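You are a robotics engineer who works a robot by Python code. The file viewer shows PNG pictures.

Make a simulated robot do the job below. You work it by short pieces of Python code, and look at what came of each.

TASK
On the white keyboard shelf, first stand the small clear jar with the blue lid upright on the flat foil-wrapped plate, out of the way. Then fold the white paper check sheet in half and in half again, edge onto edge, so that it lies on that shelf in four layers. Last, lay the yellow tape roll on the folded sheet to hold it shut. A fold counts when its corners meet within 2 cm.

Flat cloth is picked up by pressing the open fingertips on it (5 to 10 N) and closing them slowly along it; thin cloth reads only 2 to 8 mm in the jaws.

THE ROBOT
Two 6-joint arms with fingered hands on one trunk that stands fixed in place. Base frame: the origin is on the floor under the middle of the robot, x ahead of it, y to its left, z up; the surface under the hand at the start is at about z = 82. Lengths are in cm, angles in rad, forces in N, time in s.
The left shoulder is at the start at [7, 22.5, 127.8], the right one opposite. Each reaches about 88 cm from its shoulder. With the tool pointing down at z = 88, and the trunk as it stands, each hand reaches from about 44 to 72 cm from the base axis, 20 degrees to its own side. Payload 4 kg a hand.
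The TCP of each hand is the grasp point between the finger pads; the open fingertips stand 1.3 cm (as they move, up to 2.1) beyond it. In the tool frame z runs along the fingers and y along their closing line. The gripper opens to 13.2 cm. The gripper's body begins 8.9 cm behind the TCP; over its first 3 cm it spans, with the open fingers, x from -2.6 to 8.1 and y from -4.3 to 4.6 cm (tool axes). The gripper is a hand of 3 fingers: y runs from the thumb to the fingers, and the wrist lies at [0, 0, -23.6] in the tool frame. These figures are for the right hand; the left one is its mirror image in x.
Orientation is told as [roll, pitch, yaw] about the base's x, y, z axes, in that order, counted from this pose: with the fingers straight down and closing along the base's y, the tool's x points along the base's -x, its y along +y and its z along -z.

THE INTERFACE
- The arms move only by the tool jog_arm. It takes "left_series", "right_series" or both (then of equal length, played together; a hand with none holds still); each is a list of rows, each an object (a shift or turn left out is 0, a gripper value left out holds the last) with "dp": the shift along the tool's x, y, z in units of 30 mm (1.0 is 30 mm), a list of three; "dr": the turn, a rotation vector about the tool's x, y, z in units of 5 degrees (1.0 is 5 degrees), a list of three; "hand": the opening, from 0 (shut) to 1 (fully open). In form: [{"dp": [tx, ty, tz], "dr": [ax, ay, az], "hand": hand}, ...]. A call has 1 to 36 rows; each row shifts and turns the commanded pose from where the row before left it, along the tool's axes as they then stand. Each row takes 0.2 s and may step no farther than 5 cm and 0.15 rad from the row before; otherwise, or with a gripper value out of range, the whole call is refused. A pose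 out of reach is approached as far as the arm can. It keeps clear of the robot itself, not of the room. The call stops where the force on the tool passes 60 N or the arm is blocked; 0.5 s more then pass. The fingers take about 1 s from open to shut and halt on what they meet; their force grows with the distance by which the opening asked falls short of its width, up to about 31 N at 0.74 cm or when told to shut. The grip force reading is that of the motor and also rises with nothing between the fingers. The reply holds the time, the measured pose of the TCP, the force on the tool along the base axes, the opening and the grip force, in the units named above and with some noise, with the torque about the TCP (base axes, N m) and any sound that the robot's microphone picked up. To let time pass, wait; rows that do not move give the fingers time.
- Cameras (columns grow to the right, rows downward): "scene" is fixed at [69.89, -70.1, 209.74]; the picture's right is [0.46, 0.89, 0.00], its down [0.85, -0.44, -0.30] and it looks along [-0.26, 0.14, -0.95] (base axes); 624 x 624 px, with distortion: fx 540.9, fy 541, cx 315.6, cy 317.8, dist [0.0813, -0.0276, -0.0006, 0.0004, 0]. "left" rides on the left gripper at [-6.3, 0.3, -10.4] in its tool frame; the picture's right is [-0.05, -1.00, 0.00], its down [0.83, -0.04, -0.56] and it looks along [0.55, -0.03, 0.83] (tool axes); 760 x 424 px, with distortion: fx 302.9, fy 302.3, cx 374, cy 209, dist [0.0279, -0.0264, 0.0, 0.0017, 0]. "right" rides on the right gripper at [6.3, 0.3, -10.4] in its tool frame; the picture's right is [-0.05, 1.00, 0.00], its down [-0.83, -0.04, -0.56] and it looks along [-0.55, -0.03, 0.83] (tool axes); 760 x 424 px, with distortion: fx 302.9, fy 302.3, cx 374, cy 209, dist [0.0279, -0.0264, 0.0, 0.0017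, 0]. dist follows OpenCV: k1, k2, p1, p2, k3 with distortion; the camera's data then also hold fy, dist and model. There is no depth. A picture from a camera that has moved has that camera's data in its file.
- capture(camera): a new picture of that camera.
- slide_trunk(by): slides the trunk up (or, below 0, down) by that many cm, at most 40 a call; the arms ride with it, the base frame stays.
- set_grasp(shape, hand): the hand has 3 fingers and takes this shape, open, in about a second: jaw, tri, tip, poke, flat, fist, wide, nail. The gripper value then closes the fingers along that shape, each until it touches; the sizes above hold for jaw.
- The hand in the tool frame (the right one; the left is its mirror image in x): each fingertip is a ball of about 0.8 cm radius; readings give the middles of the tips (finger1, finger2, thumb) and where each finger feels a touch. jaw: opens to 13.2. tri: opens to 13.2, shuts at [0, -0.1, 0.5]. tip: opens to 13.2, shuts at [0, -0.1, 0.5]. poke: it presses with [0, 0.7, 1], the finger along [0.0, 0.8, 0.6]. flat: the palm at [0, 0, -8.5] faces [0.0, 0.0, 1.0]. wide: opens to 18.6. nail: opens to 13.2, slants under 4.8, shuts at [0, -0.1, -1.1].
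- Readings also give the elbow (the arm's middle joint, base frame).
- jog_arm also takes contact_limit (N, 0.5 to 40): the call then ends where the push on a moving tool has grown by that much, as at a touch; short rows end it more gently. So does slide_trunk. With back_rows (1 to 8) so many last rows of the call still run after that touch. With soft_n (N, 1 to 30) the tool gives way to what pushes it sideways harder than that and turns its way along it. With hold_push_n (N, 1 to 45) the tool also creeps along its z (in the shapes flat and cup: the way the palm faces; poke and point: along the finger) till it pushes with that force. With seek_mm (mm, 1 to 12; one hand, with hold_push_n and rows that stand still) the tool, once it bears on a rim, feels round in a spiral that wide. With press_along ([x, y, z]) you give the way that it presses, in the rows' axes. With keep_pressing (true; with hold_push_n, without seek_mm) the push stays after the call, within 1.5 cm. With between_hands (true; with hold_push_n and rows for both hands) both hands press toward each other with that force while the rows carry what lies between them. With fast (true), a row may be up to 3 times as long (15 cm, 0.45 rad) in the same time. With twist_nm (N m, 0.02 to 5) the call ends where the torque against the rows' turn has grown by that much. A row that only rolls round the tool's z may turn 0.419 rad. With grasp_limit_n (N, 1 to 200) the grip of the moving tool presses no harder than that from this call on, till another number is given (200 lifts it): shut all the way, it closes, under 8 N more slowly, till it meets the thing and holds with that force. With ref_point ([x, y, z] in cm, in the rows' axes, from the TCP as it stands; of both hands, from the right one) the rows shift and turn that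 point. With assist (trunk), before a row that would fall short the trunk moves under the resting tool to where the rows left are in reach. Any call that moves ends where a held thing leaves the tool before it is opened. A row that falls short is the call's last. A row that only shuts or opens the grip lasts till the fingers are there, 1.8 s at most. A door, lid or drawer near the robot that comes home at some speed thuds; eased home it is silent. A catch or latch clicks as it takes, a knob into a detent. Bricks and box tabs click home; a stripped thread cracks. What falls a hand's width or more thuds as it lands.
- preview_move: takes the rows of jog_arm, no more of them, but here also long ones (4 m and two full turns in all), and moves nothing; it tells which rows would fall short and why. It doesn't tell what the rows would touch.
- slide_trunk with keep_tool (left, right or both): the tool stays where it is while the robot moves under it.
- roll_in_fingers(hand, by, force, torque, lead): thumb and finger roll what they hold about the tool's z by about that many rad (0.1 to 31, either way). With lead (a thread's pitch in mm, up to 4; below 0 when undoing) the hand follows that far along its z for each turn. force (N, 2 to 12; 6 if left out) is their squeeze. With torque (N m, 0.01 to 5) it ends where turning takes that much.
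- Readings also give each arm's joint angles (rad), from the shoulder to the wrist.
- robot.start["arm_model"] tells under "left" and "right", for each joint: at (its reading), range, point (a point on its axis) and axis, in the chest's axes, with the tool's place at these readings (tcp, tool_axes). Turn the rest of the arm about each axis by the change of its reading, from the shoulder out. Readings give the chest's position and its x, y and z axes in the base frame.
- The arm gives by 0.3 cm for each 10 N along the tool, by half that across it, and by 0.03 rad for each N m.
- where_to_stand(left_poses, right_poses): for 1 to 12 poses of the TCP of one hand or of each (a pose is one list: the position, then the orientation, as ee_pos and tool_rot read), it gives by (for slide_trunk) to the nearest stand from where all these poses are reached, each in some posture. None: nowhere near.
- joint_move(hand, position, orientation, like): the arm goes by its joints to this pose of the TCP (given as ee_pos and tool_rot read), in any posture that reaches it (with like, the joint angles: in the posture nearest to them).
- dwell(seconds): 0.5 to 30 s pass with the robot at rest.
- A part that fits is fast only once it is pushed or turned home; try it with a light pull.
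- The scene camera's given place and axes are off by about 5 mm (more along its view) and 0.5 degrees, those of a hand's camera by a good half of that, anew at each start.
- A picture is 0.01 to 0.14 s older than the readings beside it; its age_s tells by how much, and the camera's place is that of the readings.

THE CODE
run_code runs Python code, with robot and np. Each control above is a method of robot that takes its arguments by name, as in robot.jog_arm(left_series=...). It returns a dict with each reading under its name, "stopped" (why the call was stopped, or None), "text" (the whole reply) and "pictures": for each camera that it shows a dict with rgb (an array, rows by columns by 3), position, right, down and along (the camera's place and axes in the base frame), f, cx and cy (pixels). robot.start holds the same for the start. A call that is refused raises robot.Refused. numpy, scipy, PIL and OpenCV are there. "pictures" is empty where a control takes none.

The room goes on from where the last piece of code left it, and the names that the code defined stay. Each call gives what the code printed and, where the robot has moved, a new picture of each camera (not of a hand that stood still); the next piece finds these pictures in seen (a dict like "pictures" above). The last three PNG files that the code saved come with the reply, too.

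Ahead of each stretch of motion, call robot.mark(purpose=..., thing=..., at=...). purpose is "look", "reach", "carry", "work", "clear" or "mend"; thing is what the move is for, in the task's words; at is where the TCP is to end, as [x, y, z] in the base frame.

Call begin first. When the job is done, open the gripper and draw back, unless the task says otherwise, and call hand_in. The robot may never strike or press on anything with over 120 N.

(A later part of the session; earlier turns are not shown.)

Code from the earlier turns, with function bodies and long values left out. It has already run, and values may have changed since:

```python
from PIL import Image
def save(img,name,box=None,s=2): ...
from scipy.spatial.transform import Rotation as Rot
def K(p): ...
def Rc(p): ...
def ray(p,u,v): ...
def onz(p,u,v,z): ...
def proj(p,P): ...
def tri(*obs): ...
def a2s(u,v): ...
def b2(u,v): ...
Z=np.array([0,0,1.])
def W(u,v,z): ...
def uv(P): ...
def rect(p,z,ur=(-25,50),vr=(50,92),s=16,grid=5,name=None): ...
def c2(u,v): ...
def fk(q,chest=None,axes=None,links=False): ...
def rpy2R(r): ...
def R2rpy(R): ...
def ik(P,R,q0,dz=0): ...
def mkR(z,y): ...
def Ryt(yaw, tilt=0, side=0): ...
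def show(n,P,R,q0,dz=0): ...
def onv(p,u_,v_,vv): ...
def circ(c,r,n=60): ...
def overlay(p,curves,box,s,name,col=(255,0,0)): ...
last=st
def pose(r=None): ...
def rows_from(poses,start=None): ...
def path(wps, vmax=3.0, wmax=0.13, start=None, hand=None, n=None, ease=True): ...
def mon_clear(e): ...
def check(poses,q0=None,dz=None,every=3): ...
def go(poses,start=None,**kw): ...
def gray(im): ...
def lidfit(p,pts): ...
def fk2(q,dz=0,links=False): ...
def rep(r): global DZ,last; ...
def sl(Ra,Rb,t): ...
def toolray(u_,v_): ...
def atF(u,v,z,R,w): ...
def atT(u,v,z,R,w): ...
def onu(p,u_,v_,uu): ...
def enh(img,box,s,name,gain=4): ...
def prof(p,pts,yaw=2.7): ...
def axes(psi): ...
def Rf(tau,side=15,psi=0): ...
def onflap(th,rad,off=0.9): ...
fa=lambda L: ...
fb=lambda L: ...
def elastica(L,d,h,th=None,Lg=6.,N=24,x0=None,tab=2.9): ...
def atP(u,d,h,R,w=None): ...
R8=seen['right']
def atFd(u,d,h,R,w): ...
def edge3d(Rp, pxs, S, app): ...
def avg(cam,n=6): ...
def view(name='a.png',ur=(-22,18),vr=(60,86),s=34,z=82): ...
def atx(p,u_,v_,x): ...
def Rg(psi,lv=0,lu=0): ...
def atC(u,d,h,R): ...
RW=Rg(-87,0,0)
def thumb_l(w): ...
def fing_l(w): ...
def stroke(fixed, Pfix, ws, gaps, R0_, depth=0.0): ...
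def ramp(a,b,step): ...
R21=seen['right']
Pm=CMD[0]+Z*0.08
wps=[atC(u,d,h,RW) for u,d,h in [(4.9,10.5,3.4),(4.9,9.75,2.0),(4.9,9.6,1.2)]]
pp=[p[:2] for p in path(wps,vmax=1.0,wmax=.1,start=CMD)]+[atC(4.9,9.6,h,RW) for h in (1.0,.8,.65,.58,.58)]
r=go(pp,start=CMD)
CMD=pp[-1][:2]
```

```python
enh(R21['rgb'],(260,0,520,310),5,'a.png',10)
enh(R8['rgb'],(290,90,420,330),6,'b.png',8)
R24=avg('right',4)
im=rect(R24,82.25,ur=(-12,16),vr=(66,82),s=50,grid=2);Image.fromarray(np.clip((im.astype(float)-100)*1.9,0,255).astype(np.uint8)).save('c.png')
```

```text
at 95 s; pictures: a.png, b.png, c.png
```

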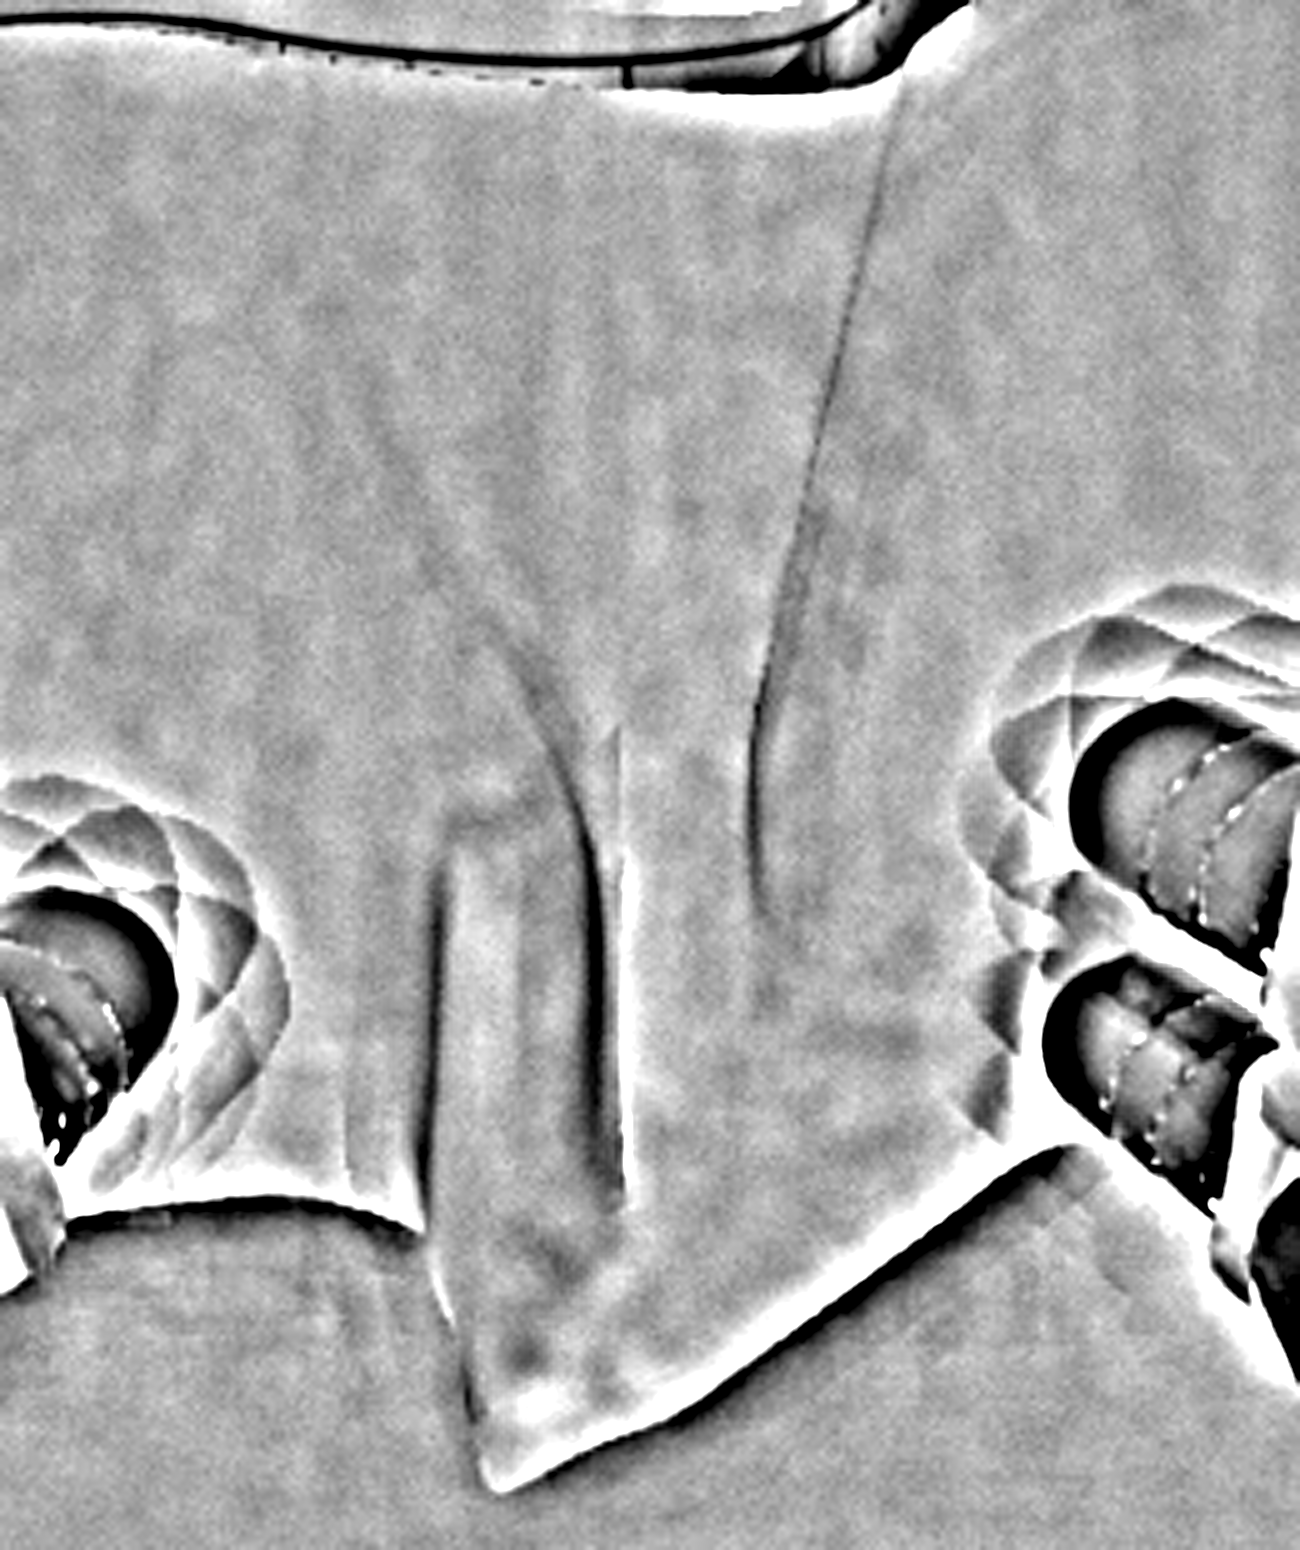

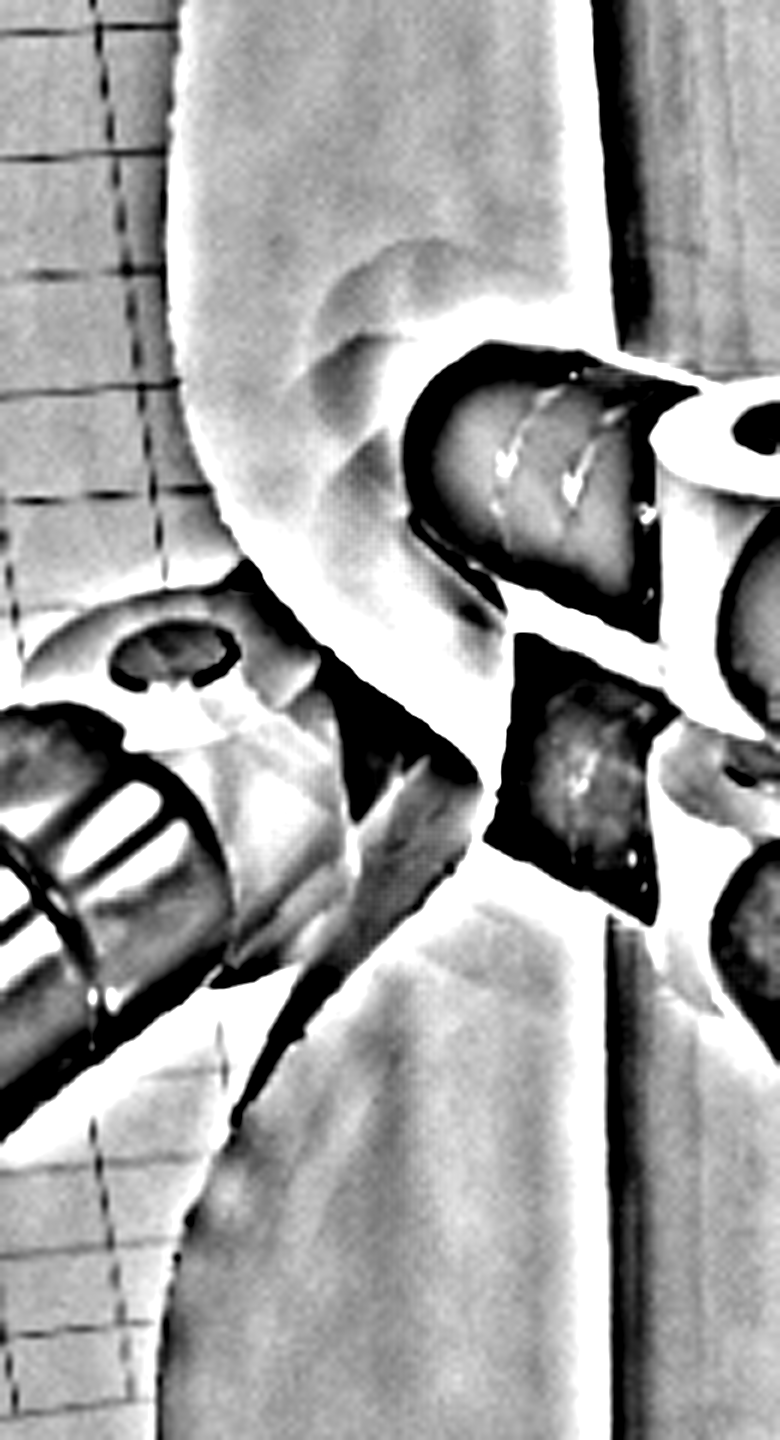

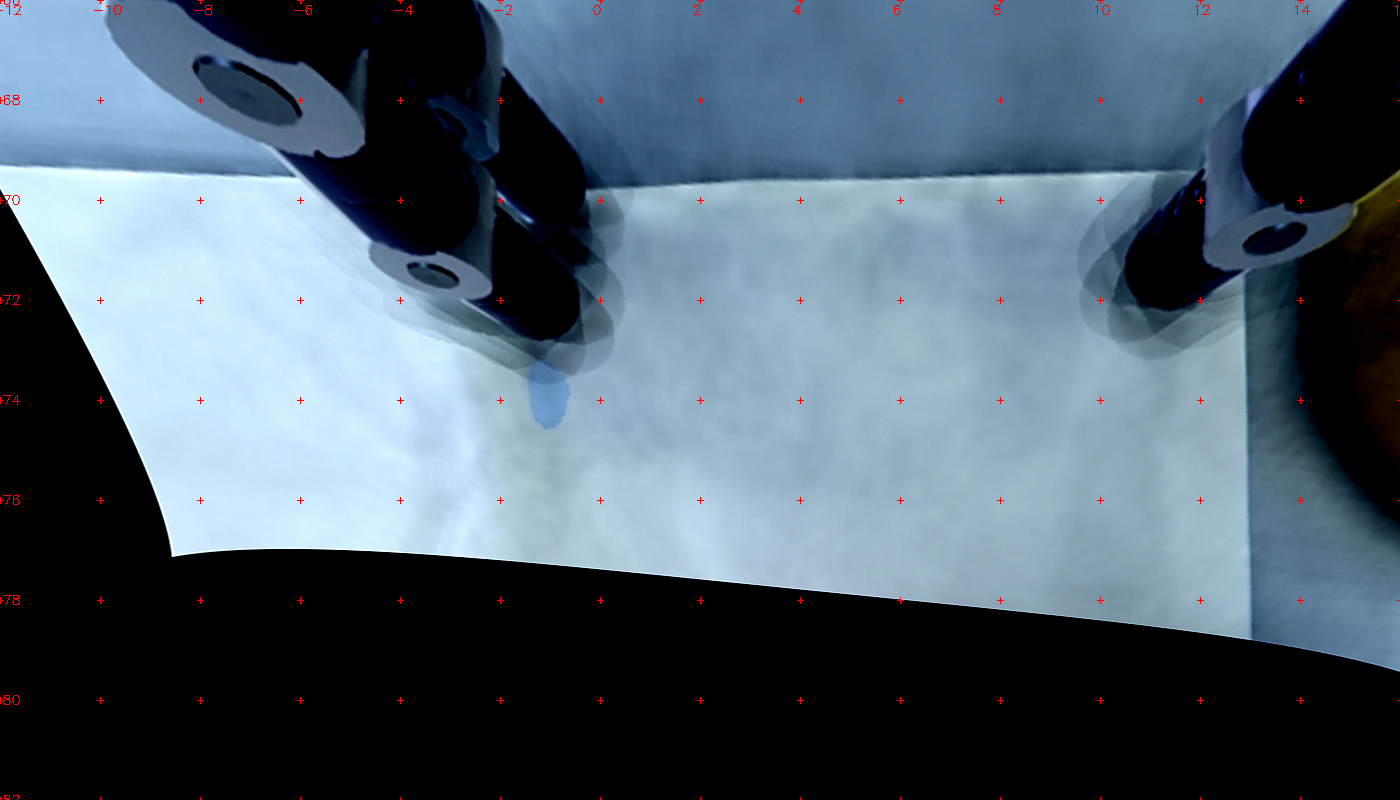

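```python
robot.mark(purpose="work",thing="white paper check sheet",at=atC(-1.9,11.2,3.2,RW)[0].tolist())
pp=[atC(4.9,d,.62,RW) for d in (9.8,10.3,11.0,11.7,12.3,12.6)]
RC=Rg(-90,0,0)
wps=[atC(4.9,12.8,2.2,RW),atC(3.8,12.9,3.7,RW),atC(-.8,12.2,3.9,RC),atC(-1.9,11.6,3.4,RC)]
p2=path(wps,vmax=1.2,wmax=.1,start=pp[-1],hand=(10.5/13.2,6.2/13.2,.4,.9))
check(pp+p2,None,None,0)
r=go(pp+p2,start=CMD); CMD=p2[-1][:2]; print(r['right_fingertips'])
S25=view()
```

```text
rows 16 max err 0.00 max joint step 0.06 monitor 8.2
t 99.1 stop None | tcp [-2.09 69.43 85.81] rpy [-0.001, -0.005, 2.362] F [-0.71  0.14 -0.3 ] w 5.67 gf 0.0 dz -11.9
   q [2.539, 1.023, 0.0, 1.641, 2.079, 0.916, -0.719] elb [-21.71  48.56 128.17] tips [[-5.5, 70.67, 85.35], [-5.59, 68.31, 85.25], [1.65, 69.38, 85.47]]
   > right joints allow a turn about the tool's z of: [3.665, -2.094]
[[1.22, 3.42, 0.45], [-1.14, 3.5, 0.56], [-0.03, -3.74, 0.34]]
at 99 s; pictures: scene, right, a.png
```

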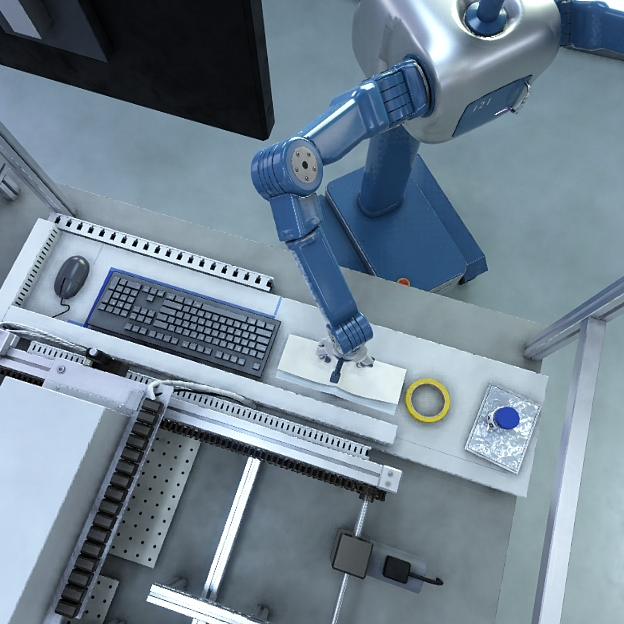

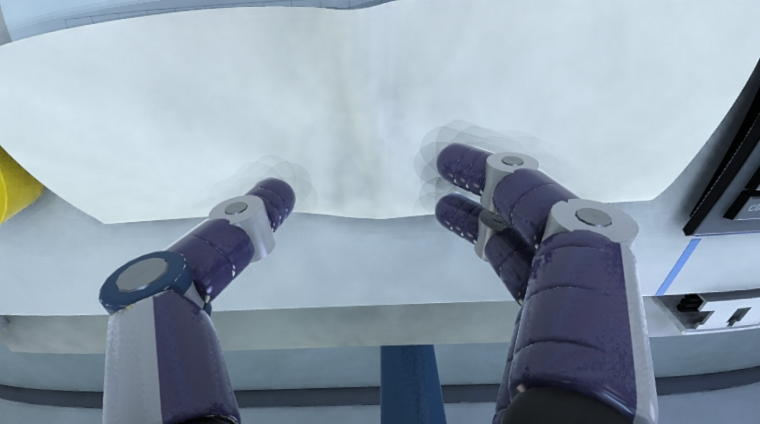

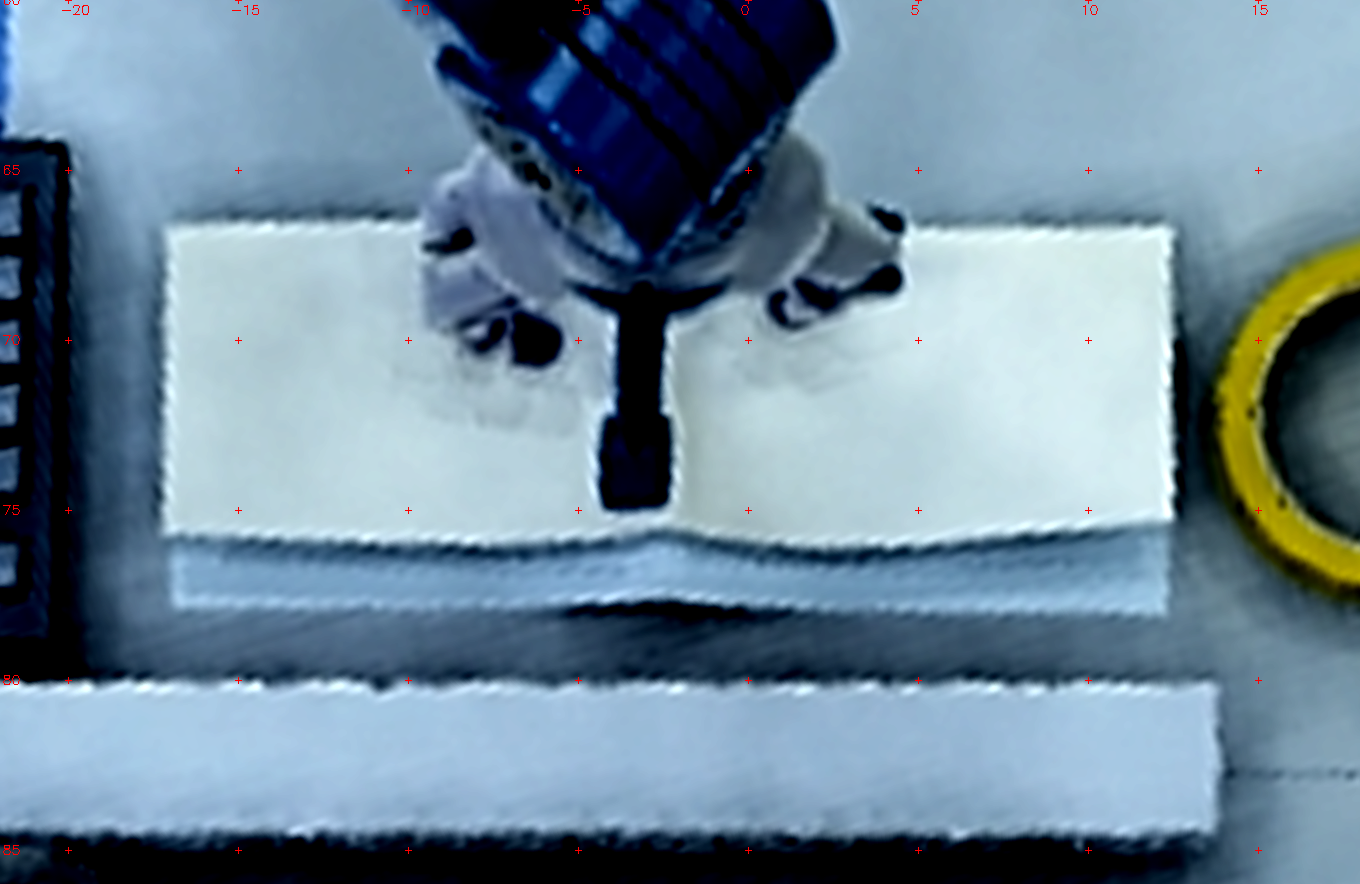

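```python
R25=avg('right',3)
print([uv(onz(R25,*q,82.4)) for q in ((104,222),(655,200))])
RC=Rg(-89.6,0,0)
pp=[atC(-1.98,d,h,RC)+(6.2/13.2,) for d,h in [(11.55,3.0),(11.45,2.3),(11.35,1.6),(11.3,1.15),(11.3,.9),(11.3,.72),(11.3,.66),(11.3,.66),(11.3,.66)]]
robot.mark(purpose="reach",thing="white paper check sheet",at=pp[-1][0].tolist())
r=go(pp,start=CMD); CMD=pp[-1][:2]; print(r['right_fingertips'],uv(r['right_moment']))
S26=view(); R26=avg('right',3); save(np.clip((R26['rgb'].astype(float)-100)*1.9,0,255).astype(np.uint8),'b.png',None,2)
```

```text
[array([13.35, 66.32, 82.4 ]), array([-17.01,  66.46,  82.4 ])]
t 101.4 stop None | tcp [-2.22 69.59 83.38] rpy [0.007, 0.001, 2.355] F [ 0.21 -0.07  8.9 ] w 6.11 gf 0.0 dz -11.9
   q [2.44, 0.983, 0.0, 1.611, 2.124, 0.833, -0.737] elb [-20.15  49.53 127.63] tips [[-6.02, 70.79, 82.87], [-5.98, 68.45, 82.89], [1.79, 69.62, 82.99]]
   > right_mean force: [0.26, -0.09, 7.89]
   > right joints allow a turn about the tool's z of: [3.84, -2.094]
[[1.2, 3.79, 0.54], [-1.14, 3.76, 0.52], [0.02, -4.01, 0.36]] [-0.01 -0.32  0.  ]
at 101 s; pictures: scene, right, a.png, b.png
```

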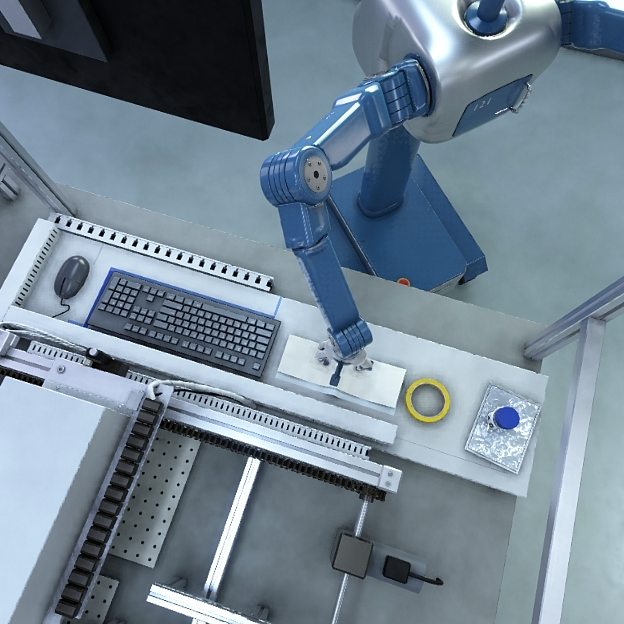

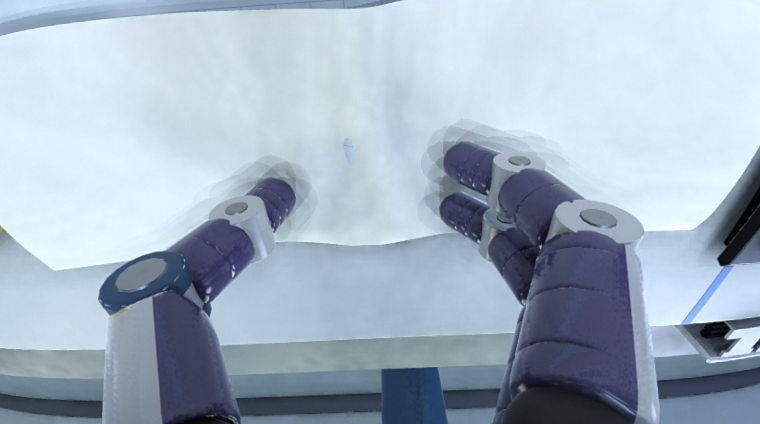

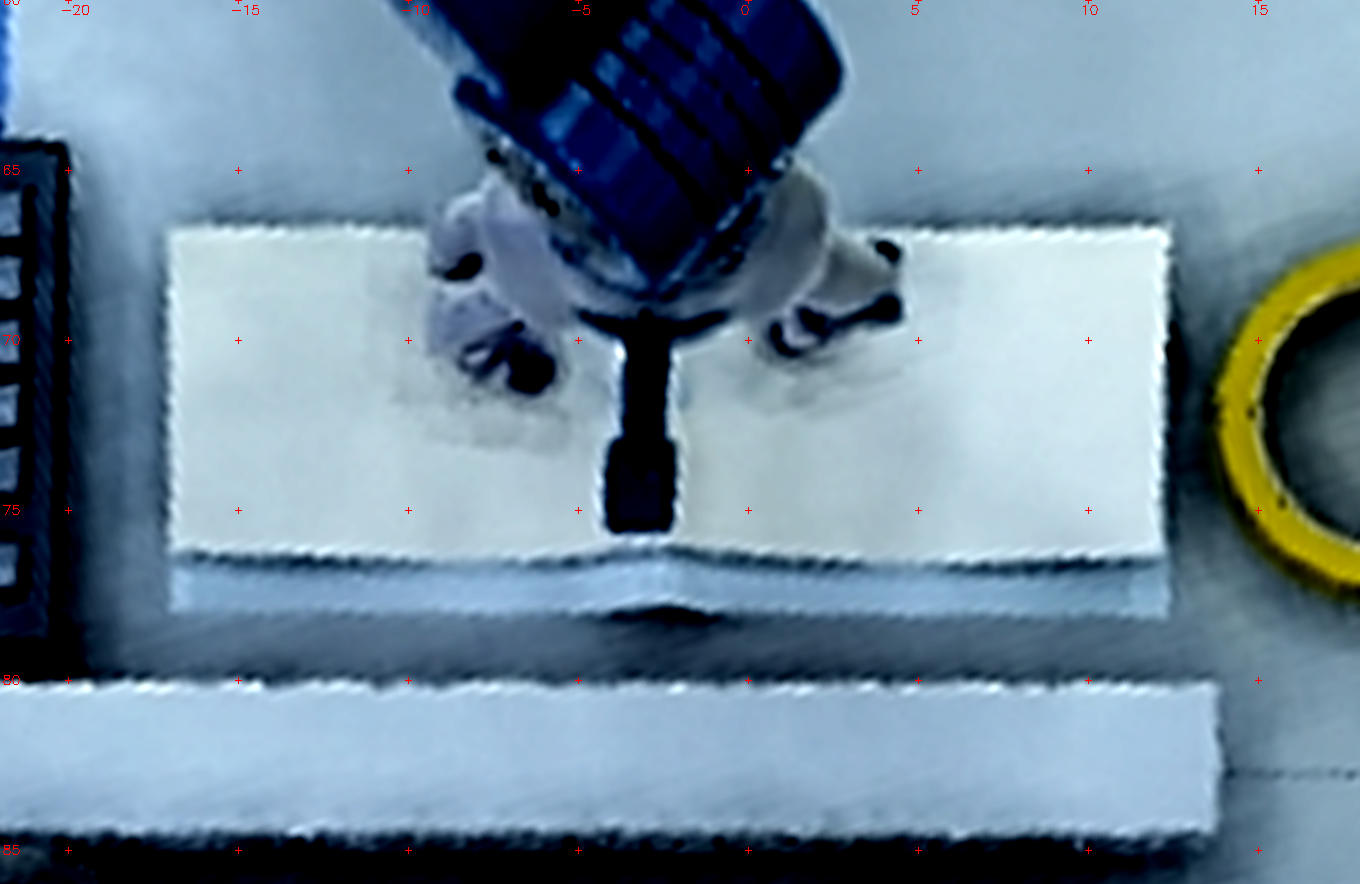

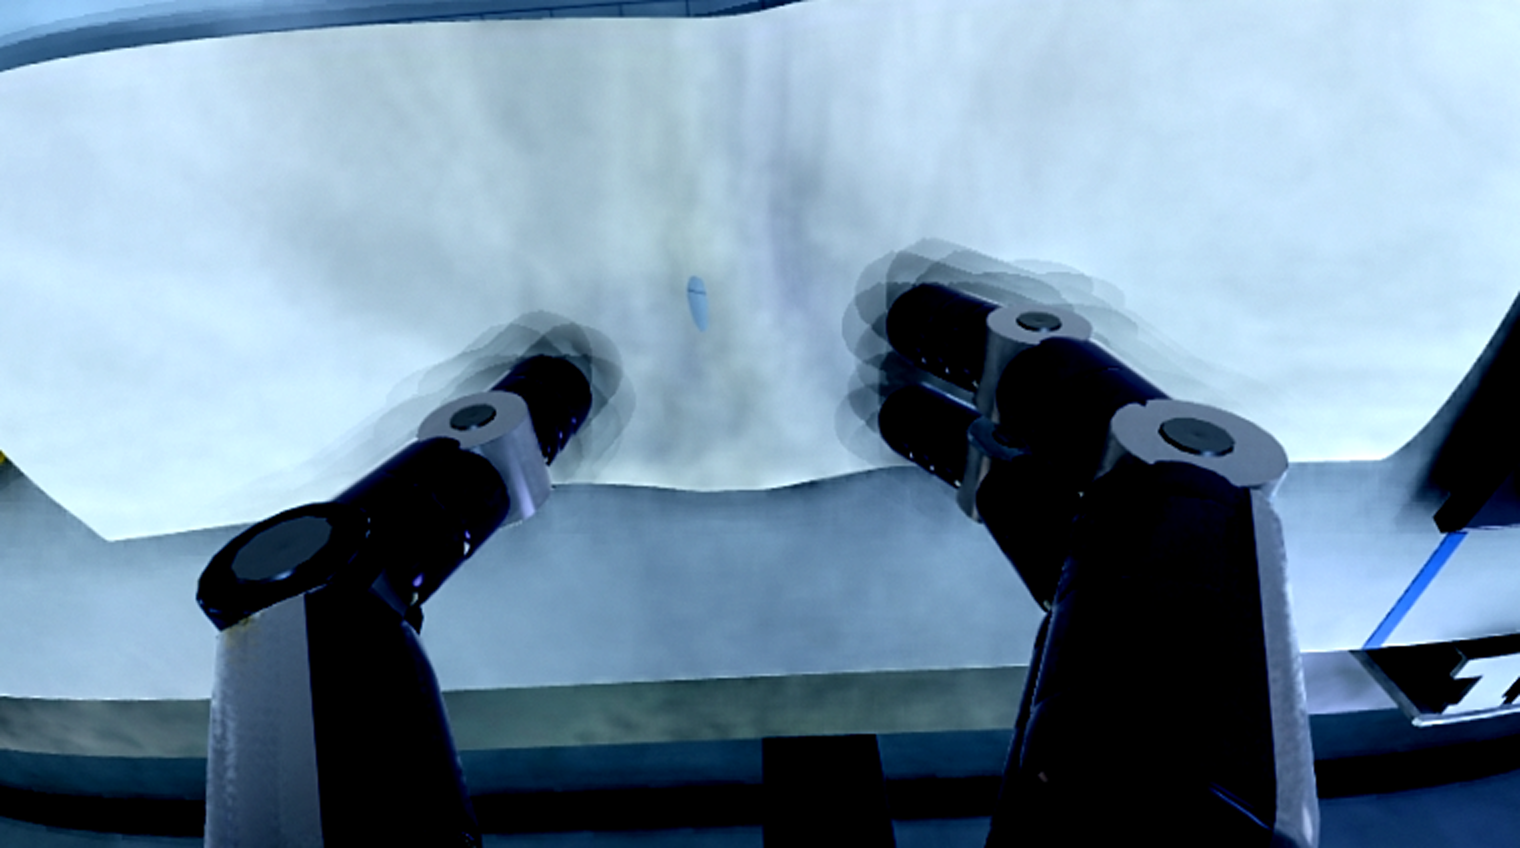

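```python
def pinchpose(u,d,h,w,gap,R0_=None):
    R=(RC if R0_ is None else R0_)@Rot.from_rotvec([-np.arctan2(gap,w+1.72),0,0]).as_matrix()
    return atC(u,d,h,R)+(w/13.2,)
pp=[pinchpose(-1.85,11.3,.68,6.55,0),pinchpose(-1.76,11.3,.68,6.55,0),pinchpose(-1.76,11.3,.68,6.55,.1),pinchpose(-1.76,11.3,.68,6.55,.2),pinchpose(-1.76,11.3,.68,6.55,.22),pinchpose(-1.76,11.3,.68,6.55,.22)]
robot.mark(purpose="work",thing="white paper check sheet",at=pp[-1][0].tolist())
r=go(pp,start=CMD); CMD=pp[-1][:2]; M=uv(r['right_moment']);print(r['right_fingertips'],M)
if abs(M[1])<0.14 and r['right_force'][2]>4:
    pp=[pinchpose(-1.76,11.3,.68,w,.22-.05*(6.55-w)/3.5) for w in (6.2,5.85,5.5,5.15,4.8,4.45,4.1,3.75,3.4,3.05,3.05)]
    r=go(pp,start=CMD); CMD=pp[-1][:2]; print(r['right_fingertips'],uv(r['right_moment']))
S27=view()
```

```text
t 102.9 stop None | tcp [-1.92 69.6  83.42] rpy [0.019, 0.0, 2.352] F [-1.56  1.56  8.8 ] w 6.51 gf 0.0 dz -11.9
   q [2.421, 0.948, 0.0, 1.604, 2.152, 0.826, -0.733] elb [-18.74  49.7  128.12] tips [[-6.04, 70.84, 82.91], [-6.09, 68.4, 83.04], [2.12, 69.65, 82.94]]
   > right joints allow a turn about the tool's z of: [3.84, -2.094]
[[1.26, 4.11, 0.59], [-1.18, 4.17, 0.46], [0.03, -4.04, 0.4]] [ 0.    0.31 -0.04]
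at 103 s; pictures: scene, right, a.png
```

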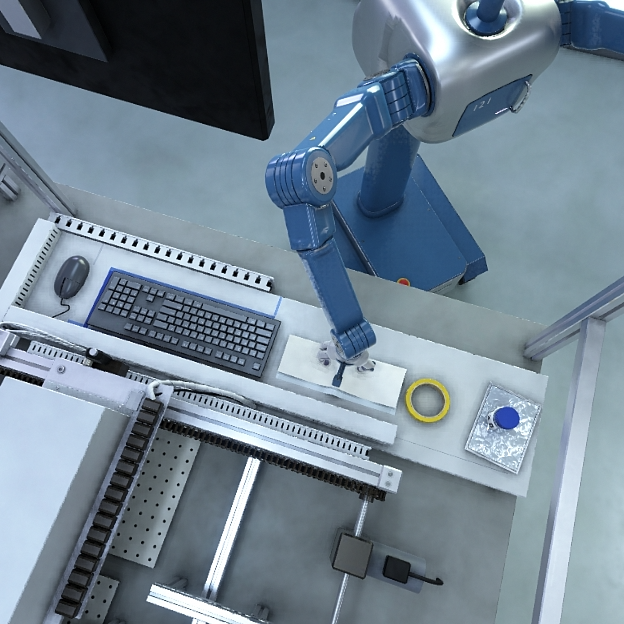

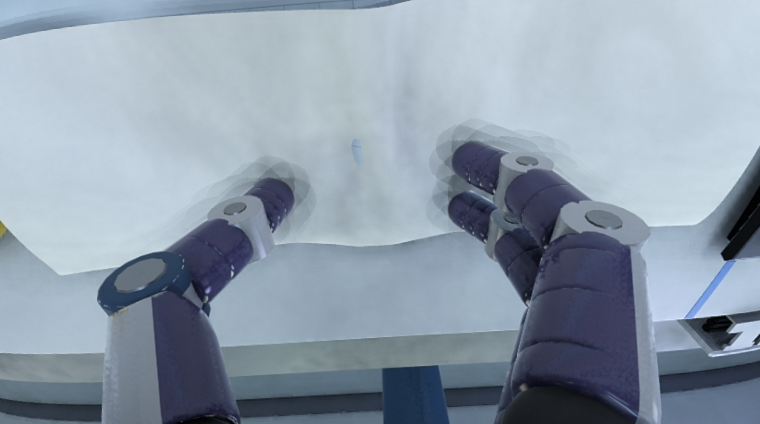

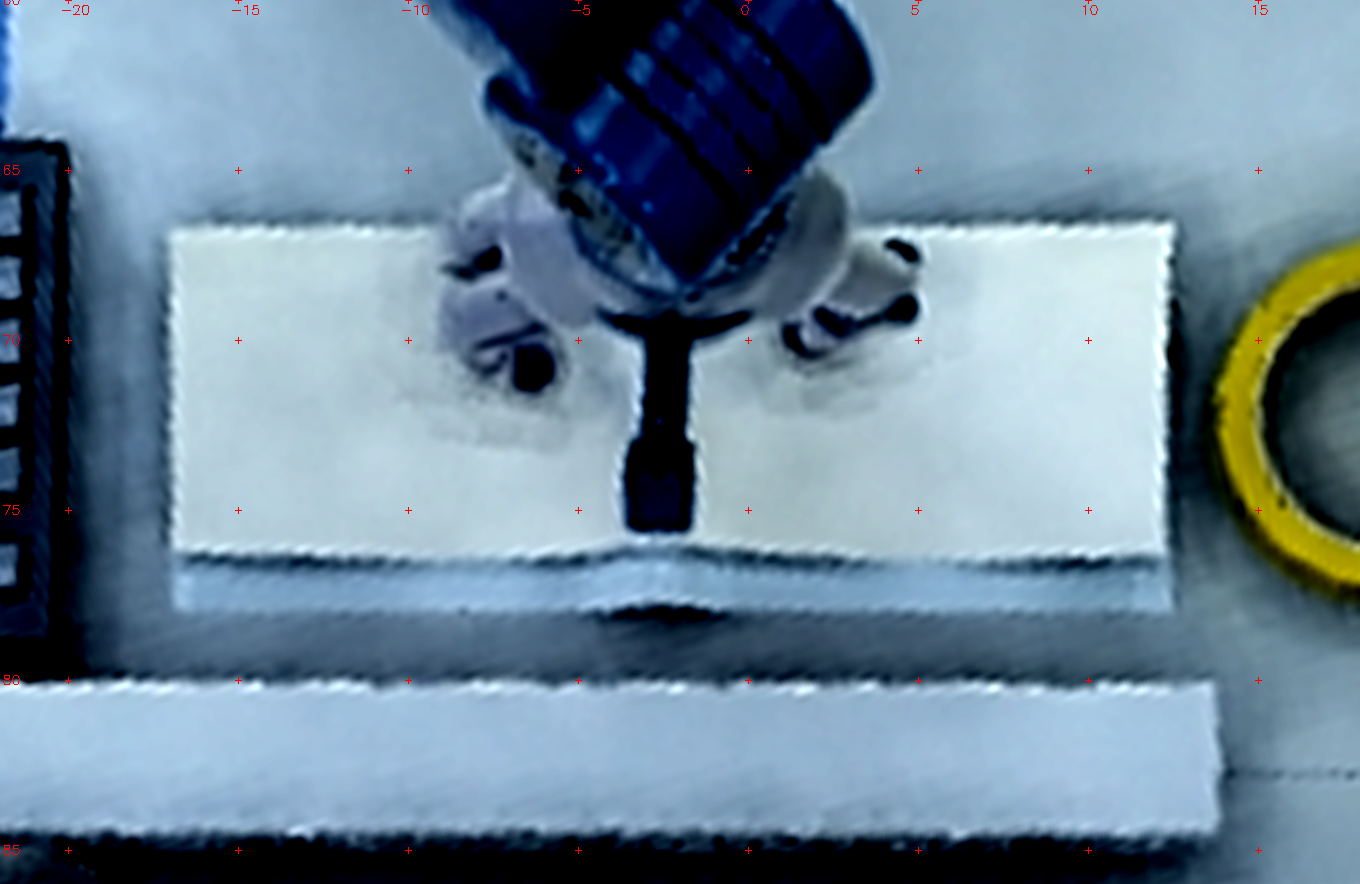

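```python
pp=[pinchpose(-1.76,11.3,.67,w,.11) for w in (6.55,6.55,6.2,5.85,5.5,5.15,4.8,4.45,4.1,3.75,3.4,3.4)]
r=go(pp,start=CMD); CMD=pp[-1][:2]; print(r['right_fingertips'],uv(r['right_moment']))
S27=view()
```

```text
t 107.5 stop None | tcp [-1.87 69.57 83.17] rpy [0.018, -0.004, 2.351] F [ 0.78 -0.21  4.6 ] w 1.65 gf 2.7 dz -12.0
   q [2.416, 0.949, 0.0, 1.602, 2.154, 0.822, -0.735] elb [-19.11  49.87 128.05] tips [[-2.93, 70.75, 82.88], [-3.01, 68.4, 82.87], [-0.89, 69.54, 83.03]]
   > right joints allow a turn about the tool's z of: [3.84, -2.094]
[[1.18, 1.04, 0.3], [-1.17, 1.14, 0.33], [-0.04, -0.99, 0.12]] [ 0.01 -0.   -0.02]
at 108 s; pictures: scene, right, a.png
```

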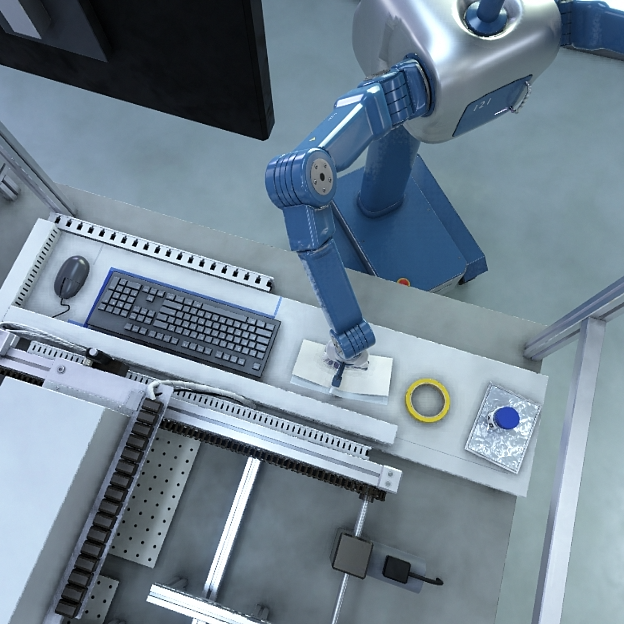

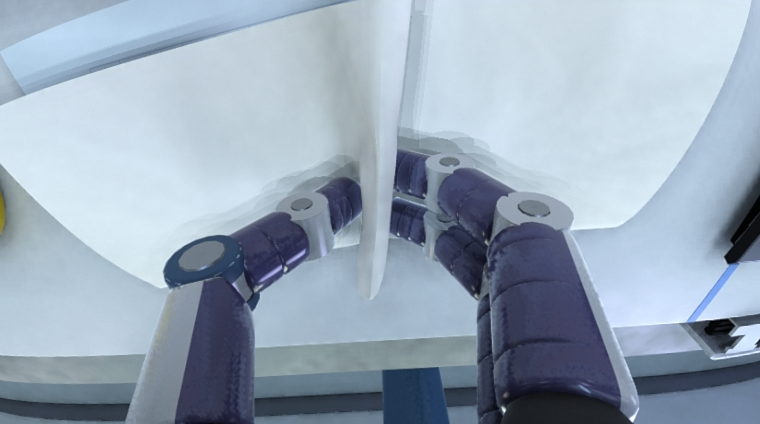

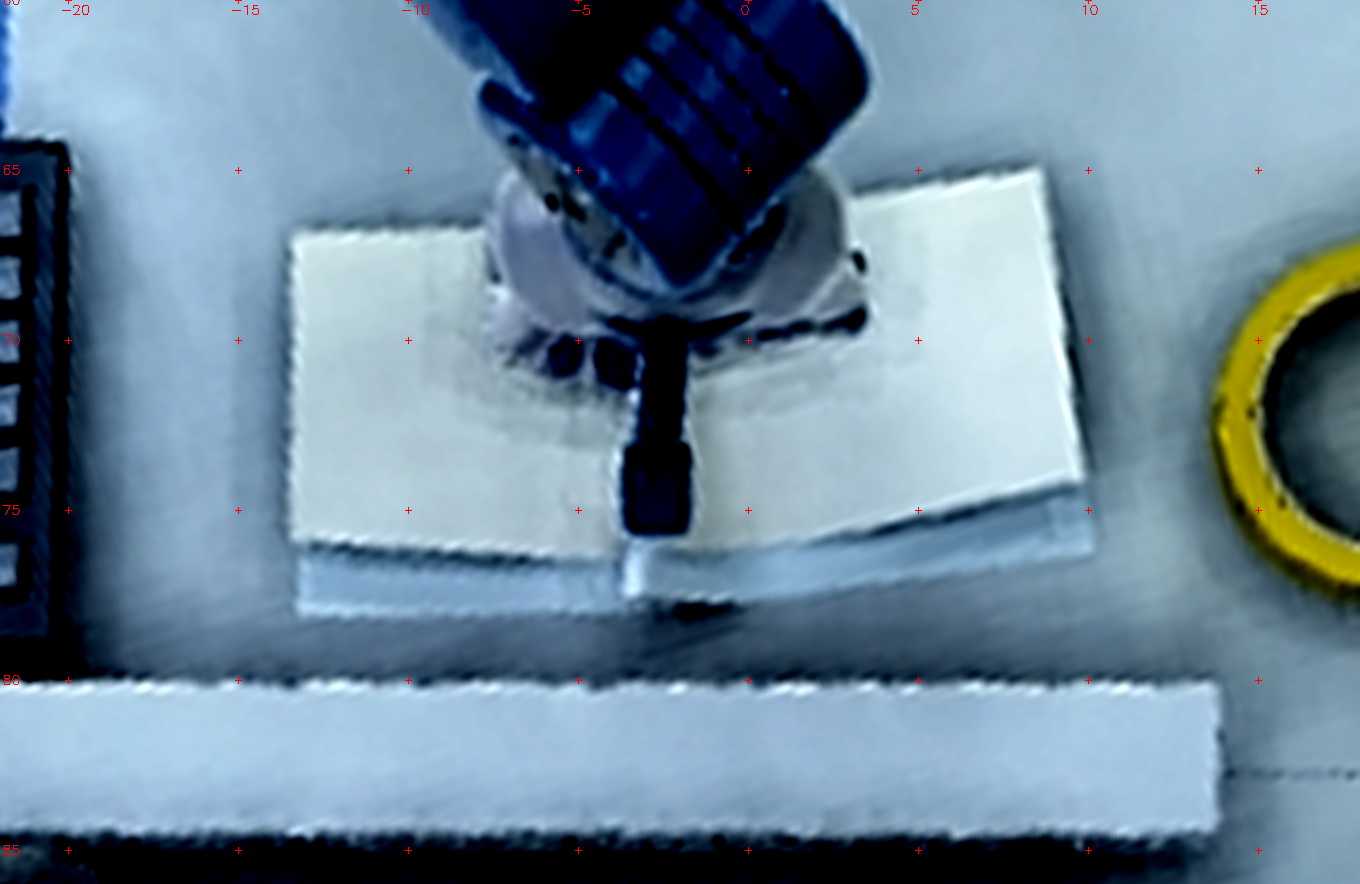

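```python
R27=avg('right',4)
save(np.clip((R27['rgb'].astype(float)-100)*2.2,0,255).astype(np.uint8),'a.png',(250,0,510,320),5)
im=rect(R27,82.3,ur=(-17,13),vr=(62,80),s=46,grid=2);Image.fromarray(np.clip((im.astype(float)-100)*1.9,0,255).astype(np.uint8)).save('b.png')
print(uv(R27['position'])); print(last['text'])
print([onv(R27,*q,66.7).round(2) for q in ((371,299),(359,285),(381,285),(357,247))])
```

```text
[-1.99 75.88 93.52]
time: 107.5
left_ee_pos: [65.78, 22.56, 95.6]
left_tool_rot: [-0.001, 0.003, 0.002]
left_force: [-1.0, -0.3, 0.3]
left_moment: [-0.02, -0.02, 0.01]
left_gripper_width: 13.19
left_grasp_force: 0.1
left_shape: jaw
left_fingertips: [[-1.17, 7.34, 0.54], [1.15, 7.42, 0.45], [0.0, -7.48, 0.37]]
left_joint angles: [2.225, 0.0, 0.0, 1.157, 0.0, -1.052, 1.571]
left_elbow: [34.23, 22.57, 133.23]
right_ee_pos: [47.87, -50.52, 83.17]
right_tool_rot: [0.018, -0.004, 2.351]
right_force: [0.4, 0.7, 4.6]
right_moment: [0.01, 0.01, -0.02]
right_gripper_width: 1.65
right_grasp_force: 2.7
right_shape: tip
right_fingertips: [[1.18, 1.04, 0.3], [-1.17, 1.14, 0.33], [-0.04, -0.99, 0.12]]
right_joint angles: [2.416, 0.949, 0.0, 1.602, 2.154, 0.822, -0.735]
right_elbow: [21.75, -48.78, 128.05]
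right joints allow a turn about the tool's z of: [3.84, -2.094]
trunk travel left (down, up): [-69.2, 14.8]
chest position: [2.27, 0.02, 115.81]
chest axes: [[0.9998, 0.0, -0.0187], [0.0, 1.0, -0.0006], [0.0187, 0.0006, 0.9998]]
[array([-1.5, 66.7, 85.9]), array([-1.03, 66.7 , 85.18]), array([-1.9 , 66.7 , 85.24]), array([-0.89, 66.7 , 82.88])]
at 108 s; pictures: a.png, b.png
```

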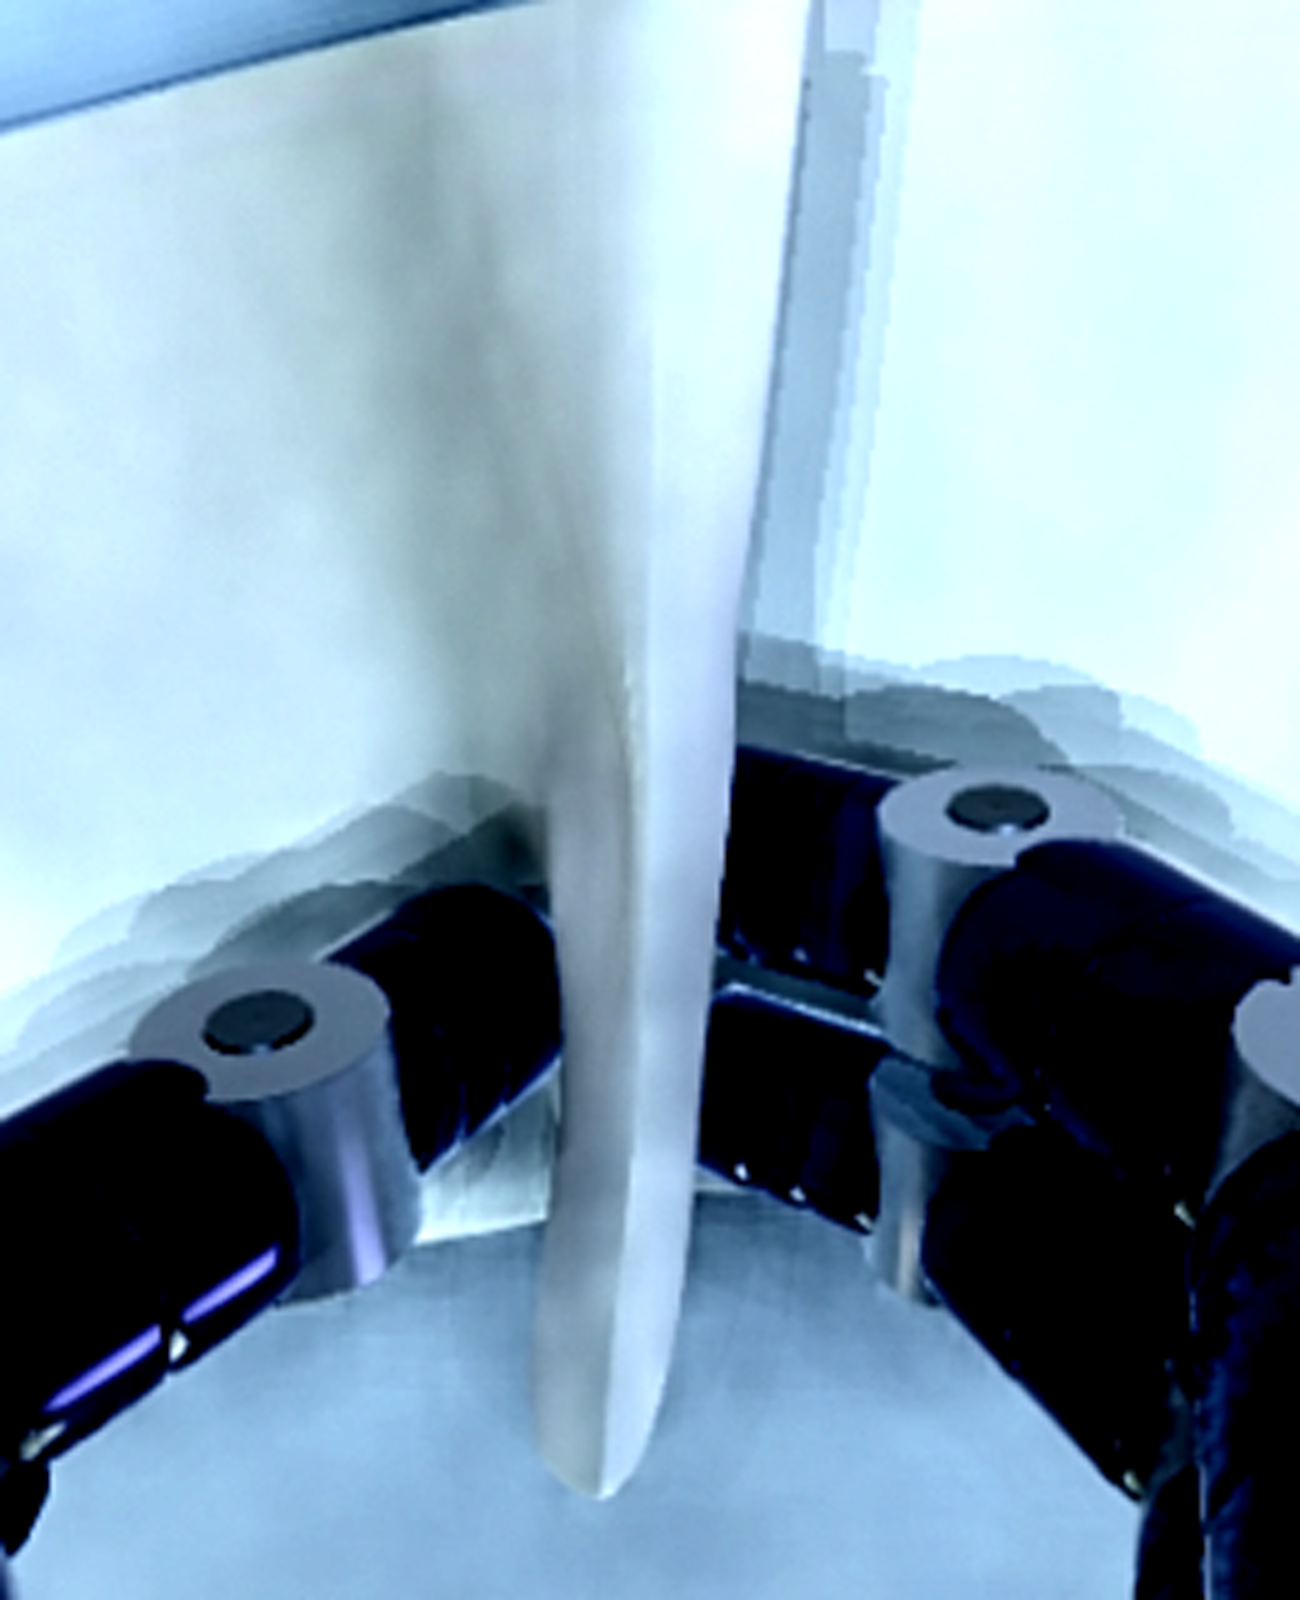

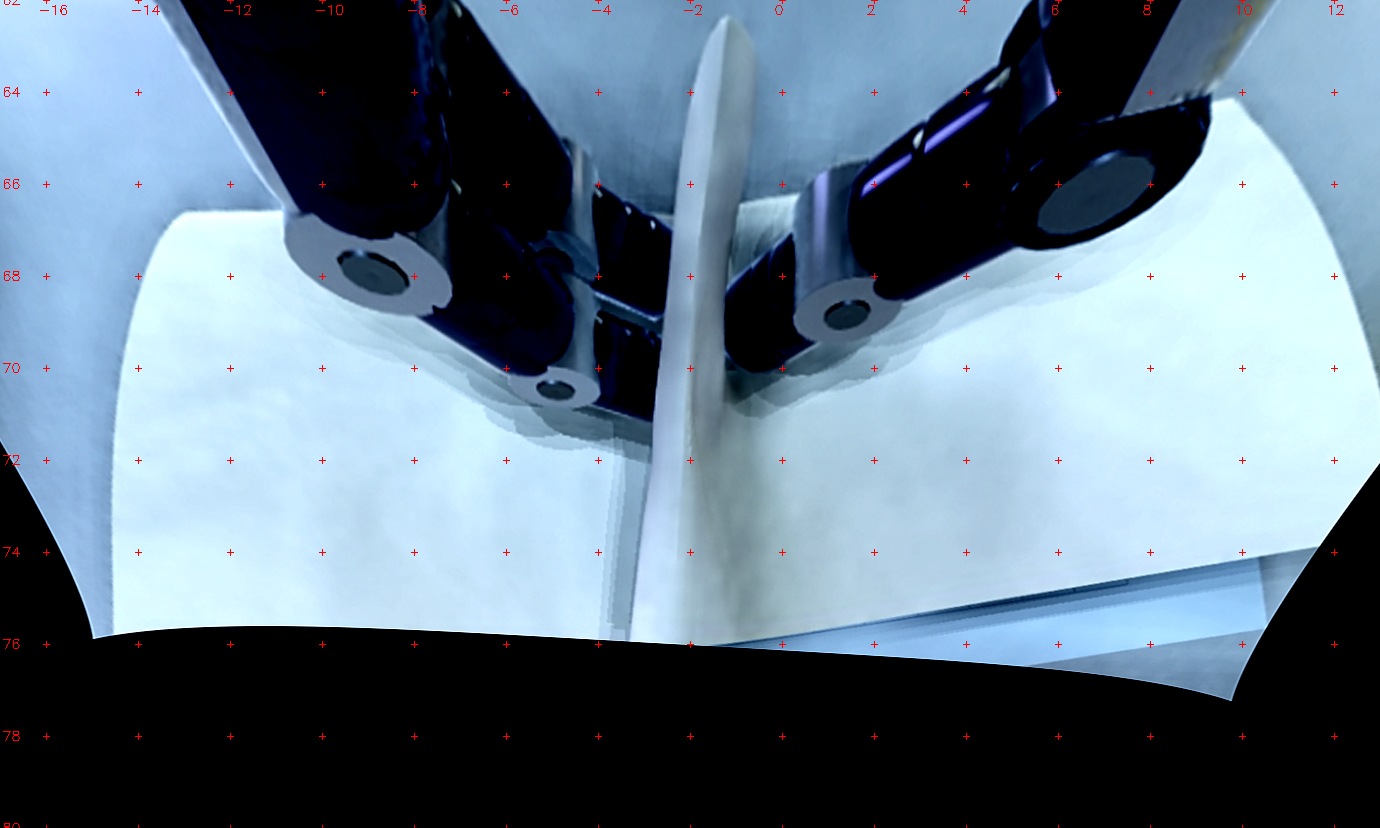

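```python
P0=CMD
wps=[atC(-1.75,11.3,3.5,Rg(-89.6,0,1.5)),atC(-1.2,11.3,7.5,Rg(-89.6,0,5)),atC(0.5,11.5,12,Rg(-85,0,9))]
pp=path(wps,vmax=1.1,wmax=.1,start=CMD)
check(pp,None,None,3)
robot.mark(purpose="work",thing="white paper check sheet",at=pp[-1][0].tolist())
r=rep(robot.jog_arm(right_series=[{'hand':1.2/13.2},{'hand':0.3/13.2},{}]));print(r['right_fingertips'])
```

```text
0 [-1.75 69.6  83.57] e0.00 [ 2.43  0.95  1.61  2.15  0.83 -0.72] elb [-17.  51. 128.] wr [ -1.  70. 107.] mon 10.0
3 [-1.73 69.6  86.43] e0.00 [ 2.51  0.96  1.63  2.12  0.92 -0.7 ] elb [-19.  51. 129.] wr [ -1.  70. 110.] mon 8.6
6 [-1.26 69.6  89.57] e0.00 [ 2.56  0.9   1.63  2.15  1.   -0.69] elb [-18.  50. 131.] wr [  1.  70. 113.] mon 7.9
9 [-0.35 69.52 92.61] e0.00 [ 2.58  0.82  1.61  2.2   1.06 -0.64] elb [-16.  49. 133.] wr [  3.  70. 116.] mon 8.4
12 [ 0.57 69.4  94.54] e0.00 [ 2.58  0.75  1.59  2.26  1.09 -0.62] elb [-14.  49. 134.] wr [  4.  69. 118.] mon 9.5
rows 13 max err 0.00 max joint step 0.03 monitor 7.9
t 108.9 stop None | tcp [-1.88 69.58 83.18] rpy [0.017, -0.001, 2.353] F [-0.57  0.28  5.3 ] w 0.83 gf 24.6 dz -12.0
   q [2.416, 0.949, 0.0, 1.604, 2.152, 0.822, -0.735] elb [-19.22  49.7  128.24] tips [[-2.58, 70.77, 82.84], [-2.61, 68.36, 82.87], [-1.35, 69.61, 83.14]]
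   > right_mean force: [-0.36, 0.3, 5.28]
   > right joints allow a turn about the tool's z of: [3.84, -2.094]
[[1.19, 0.69, 0.35], [-1.22, 0.73, 0.32], [0.03, -0.53, 0.03]]
at 109 s; pictures: scene, right
```

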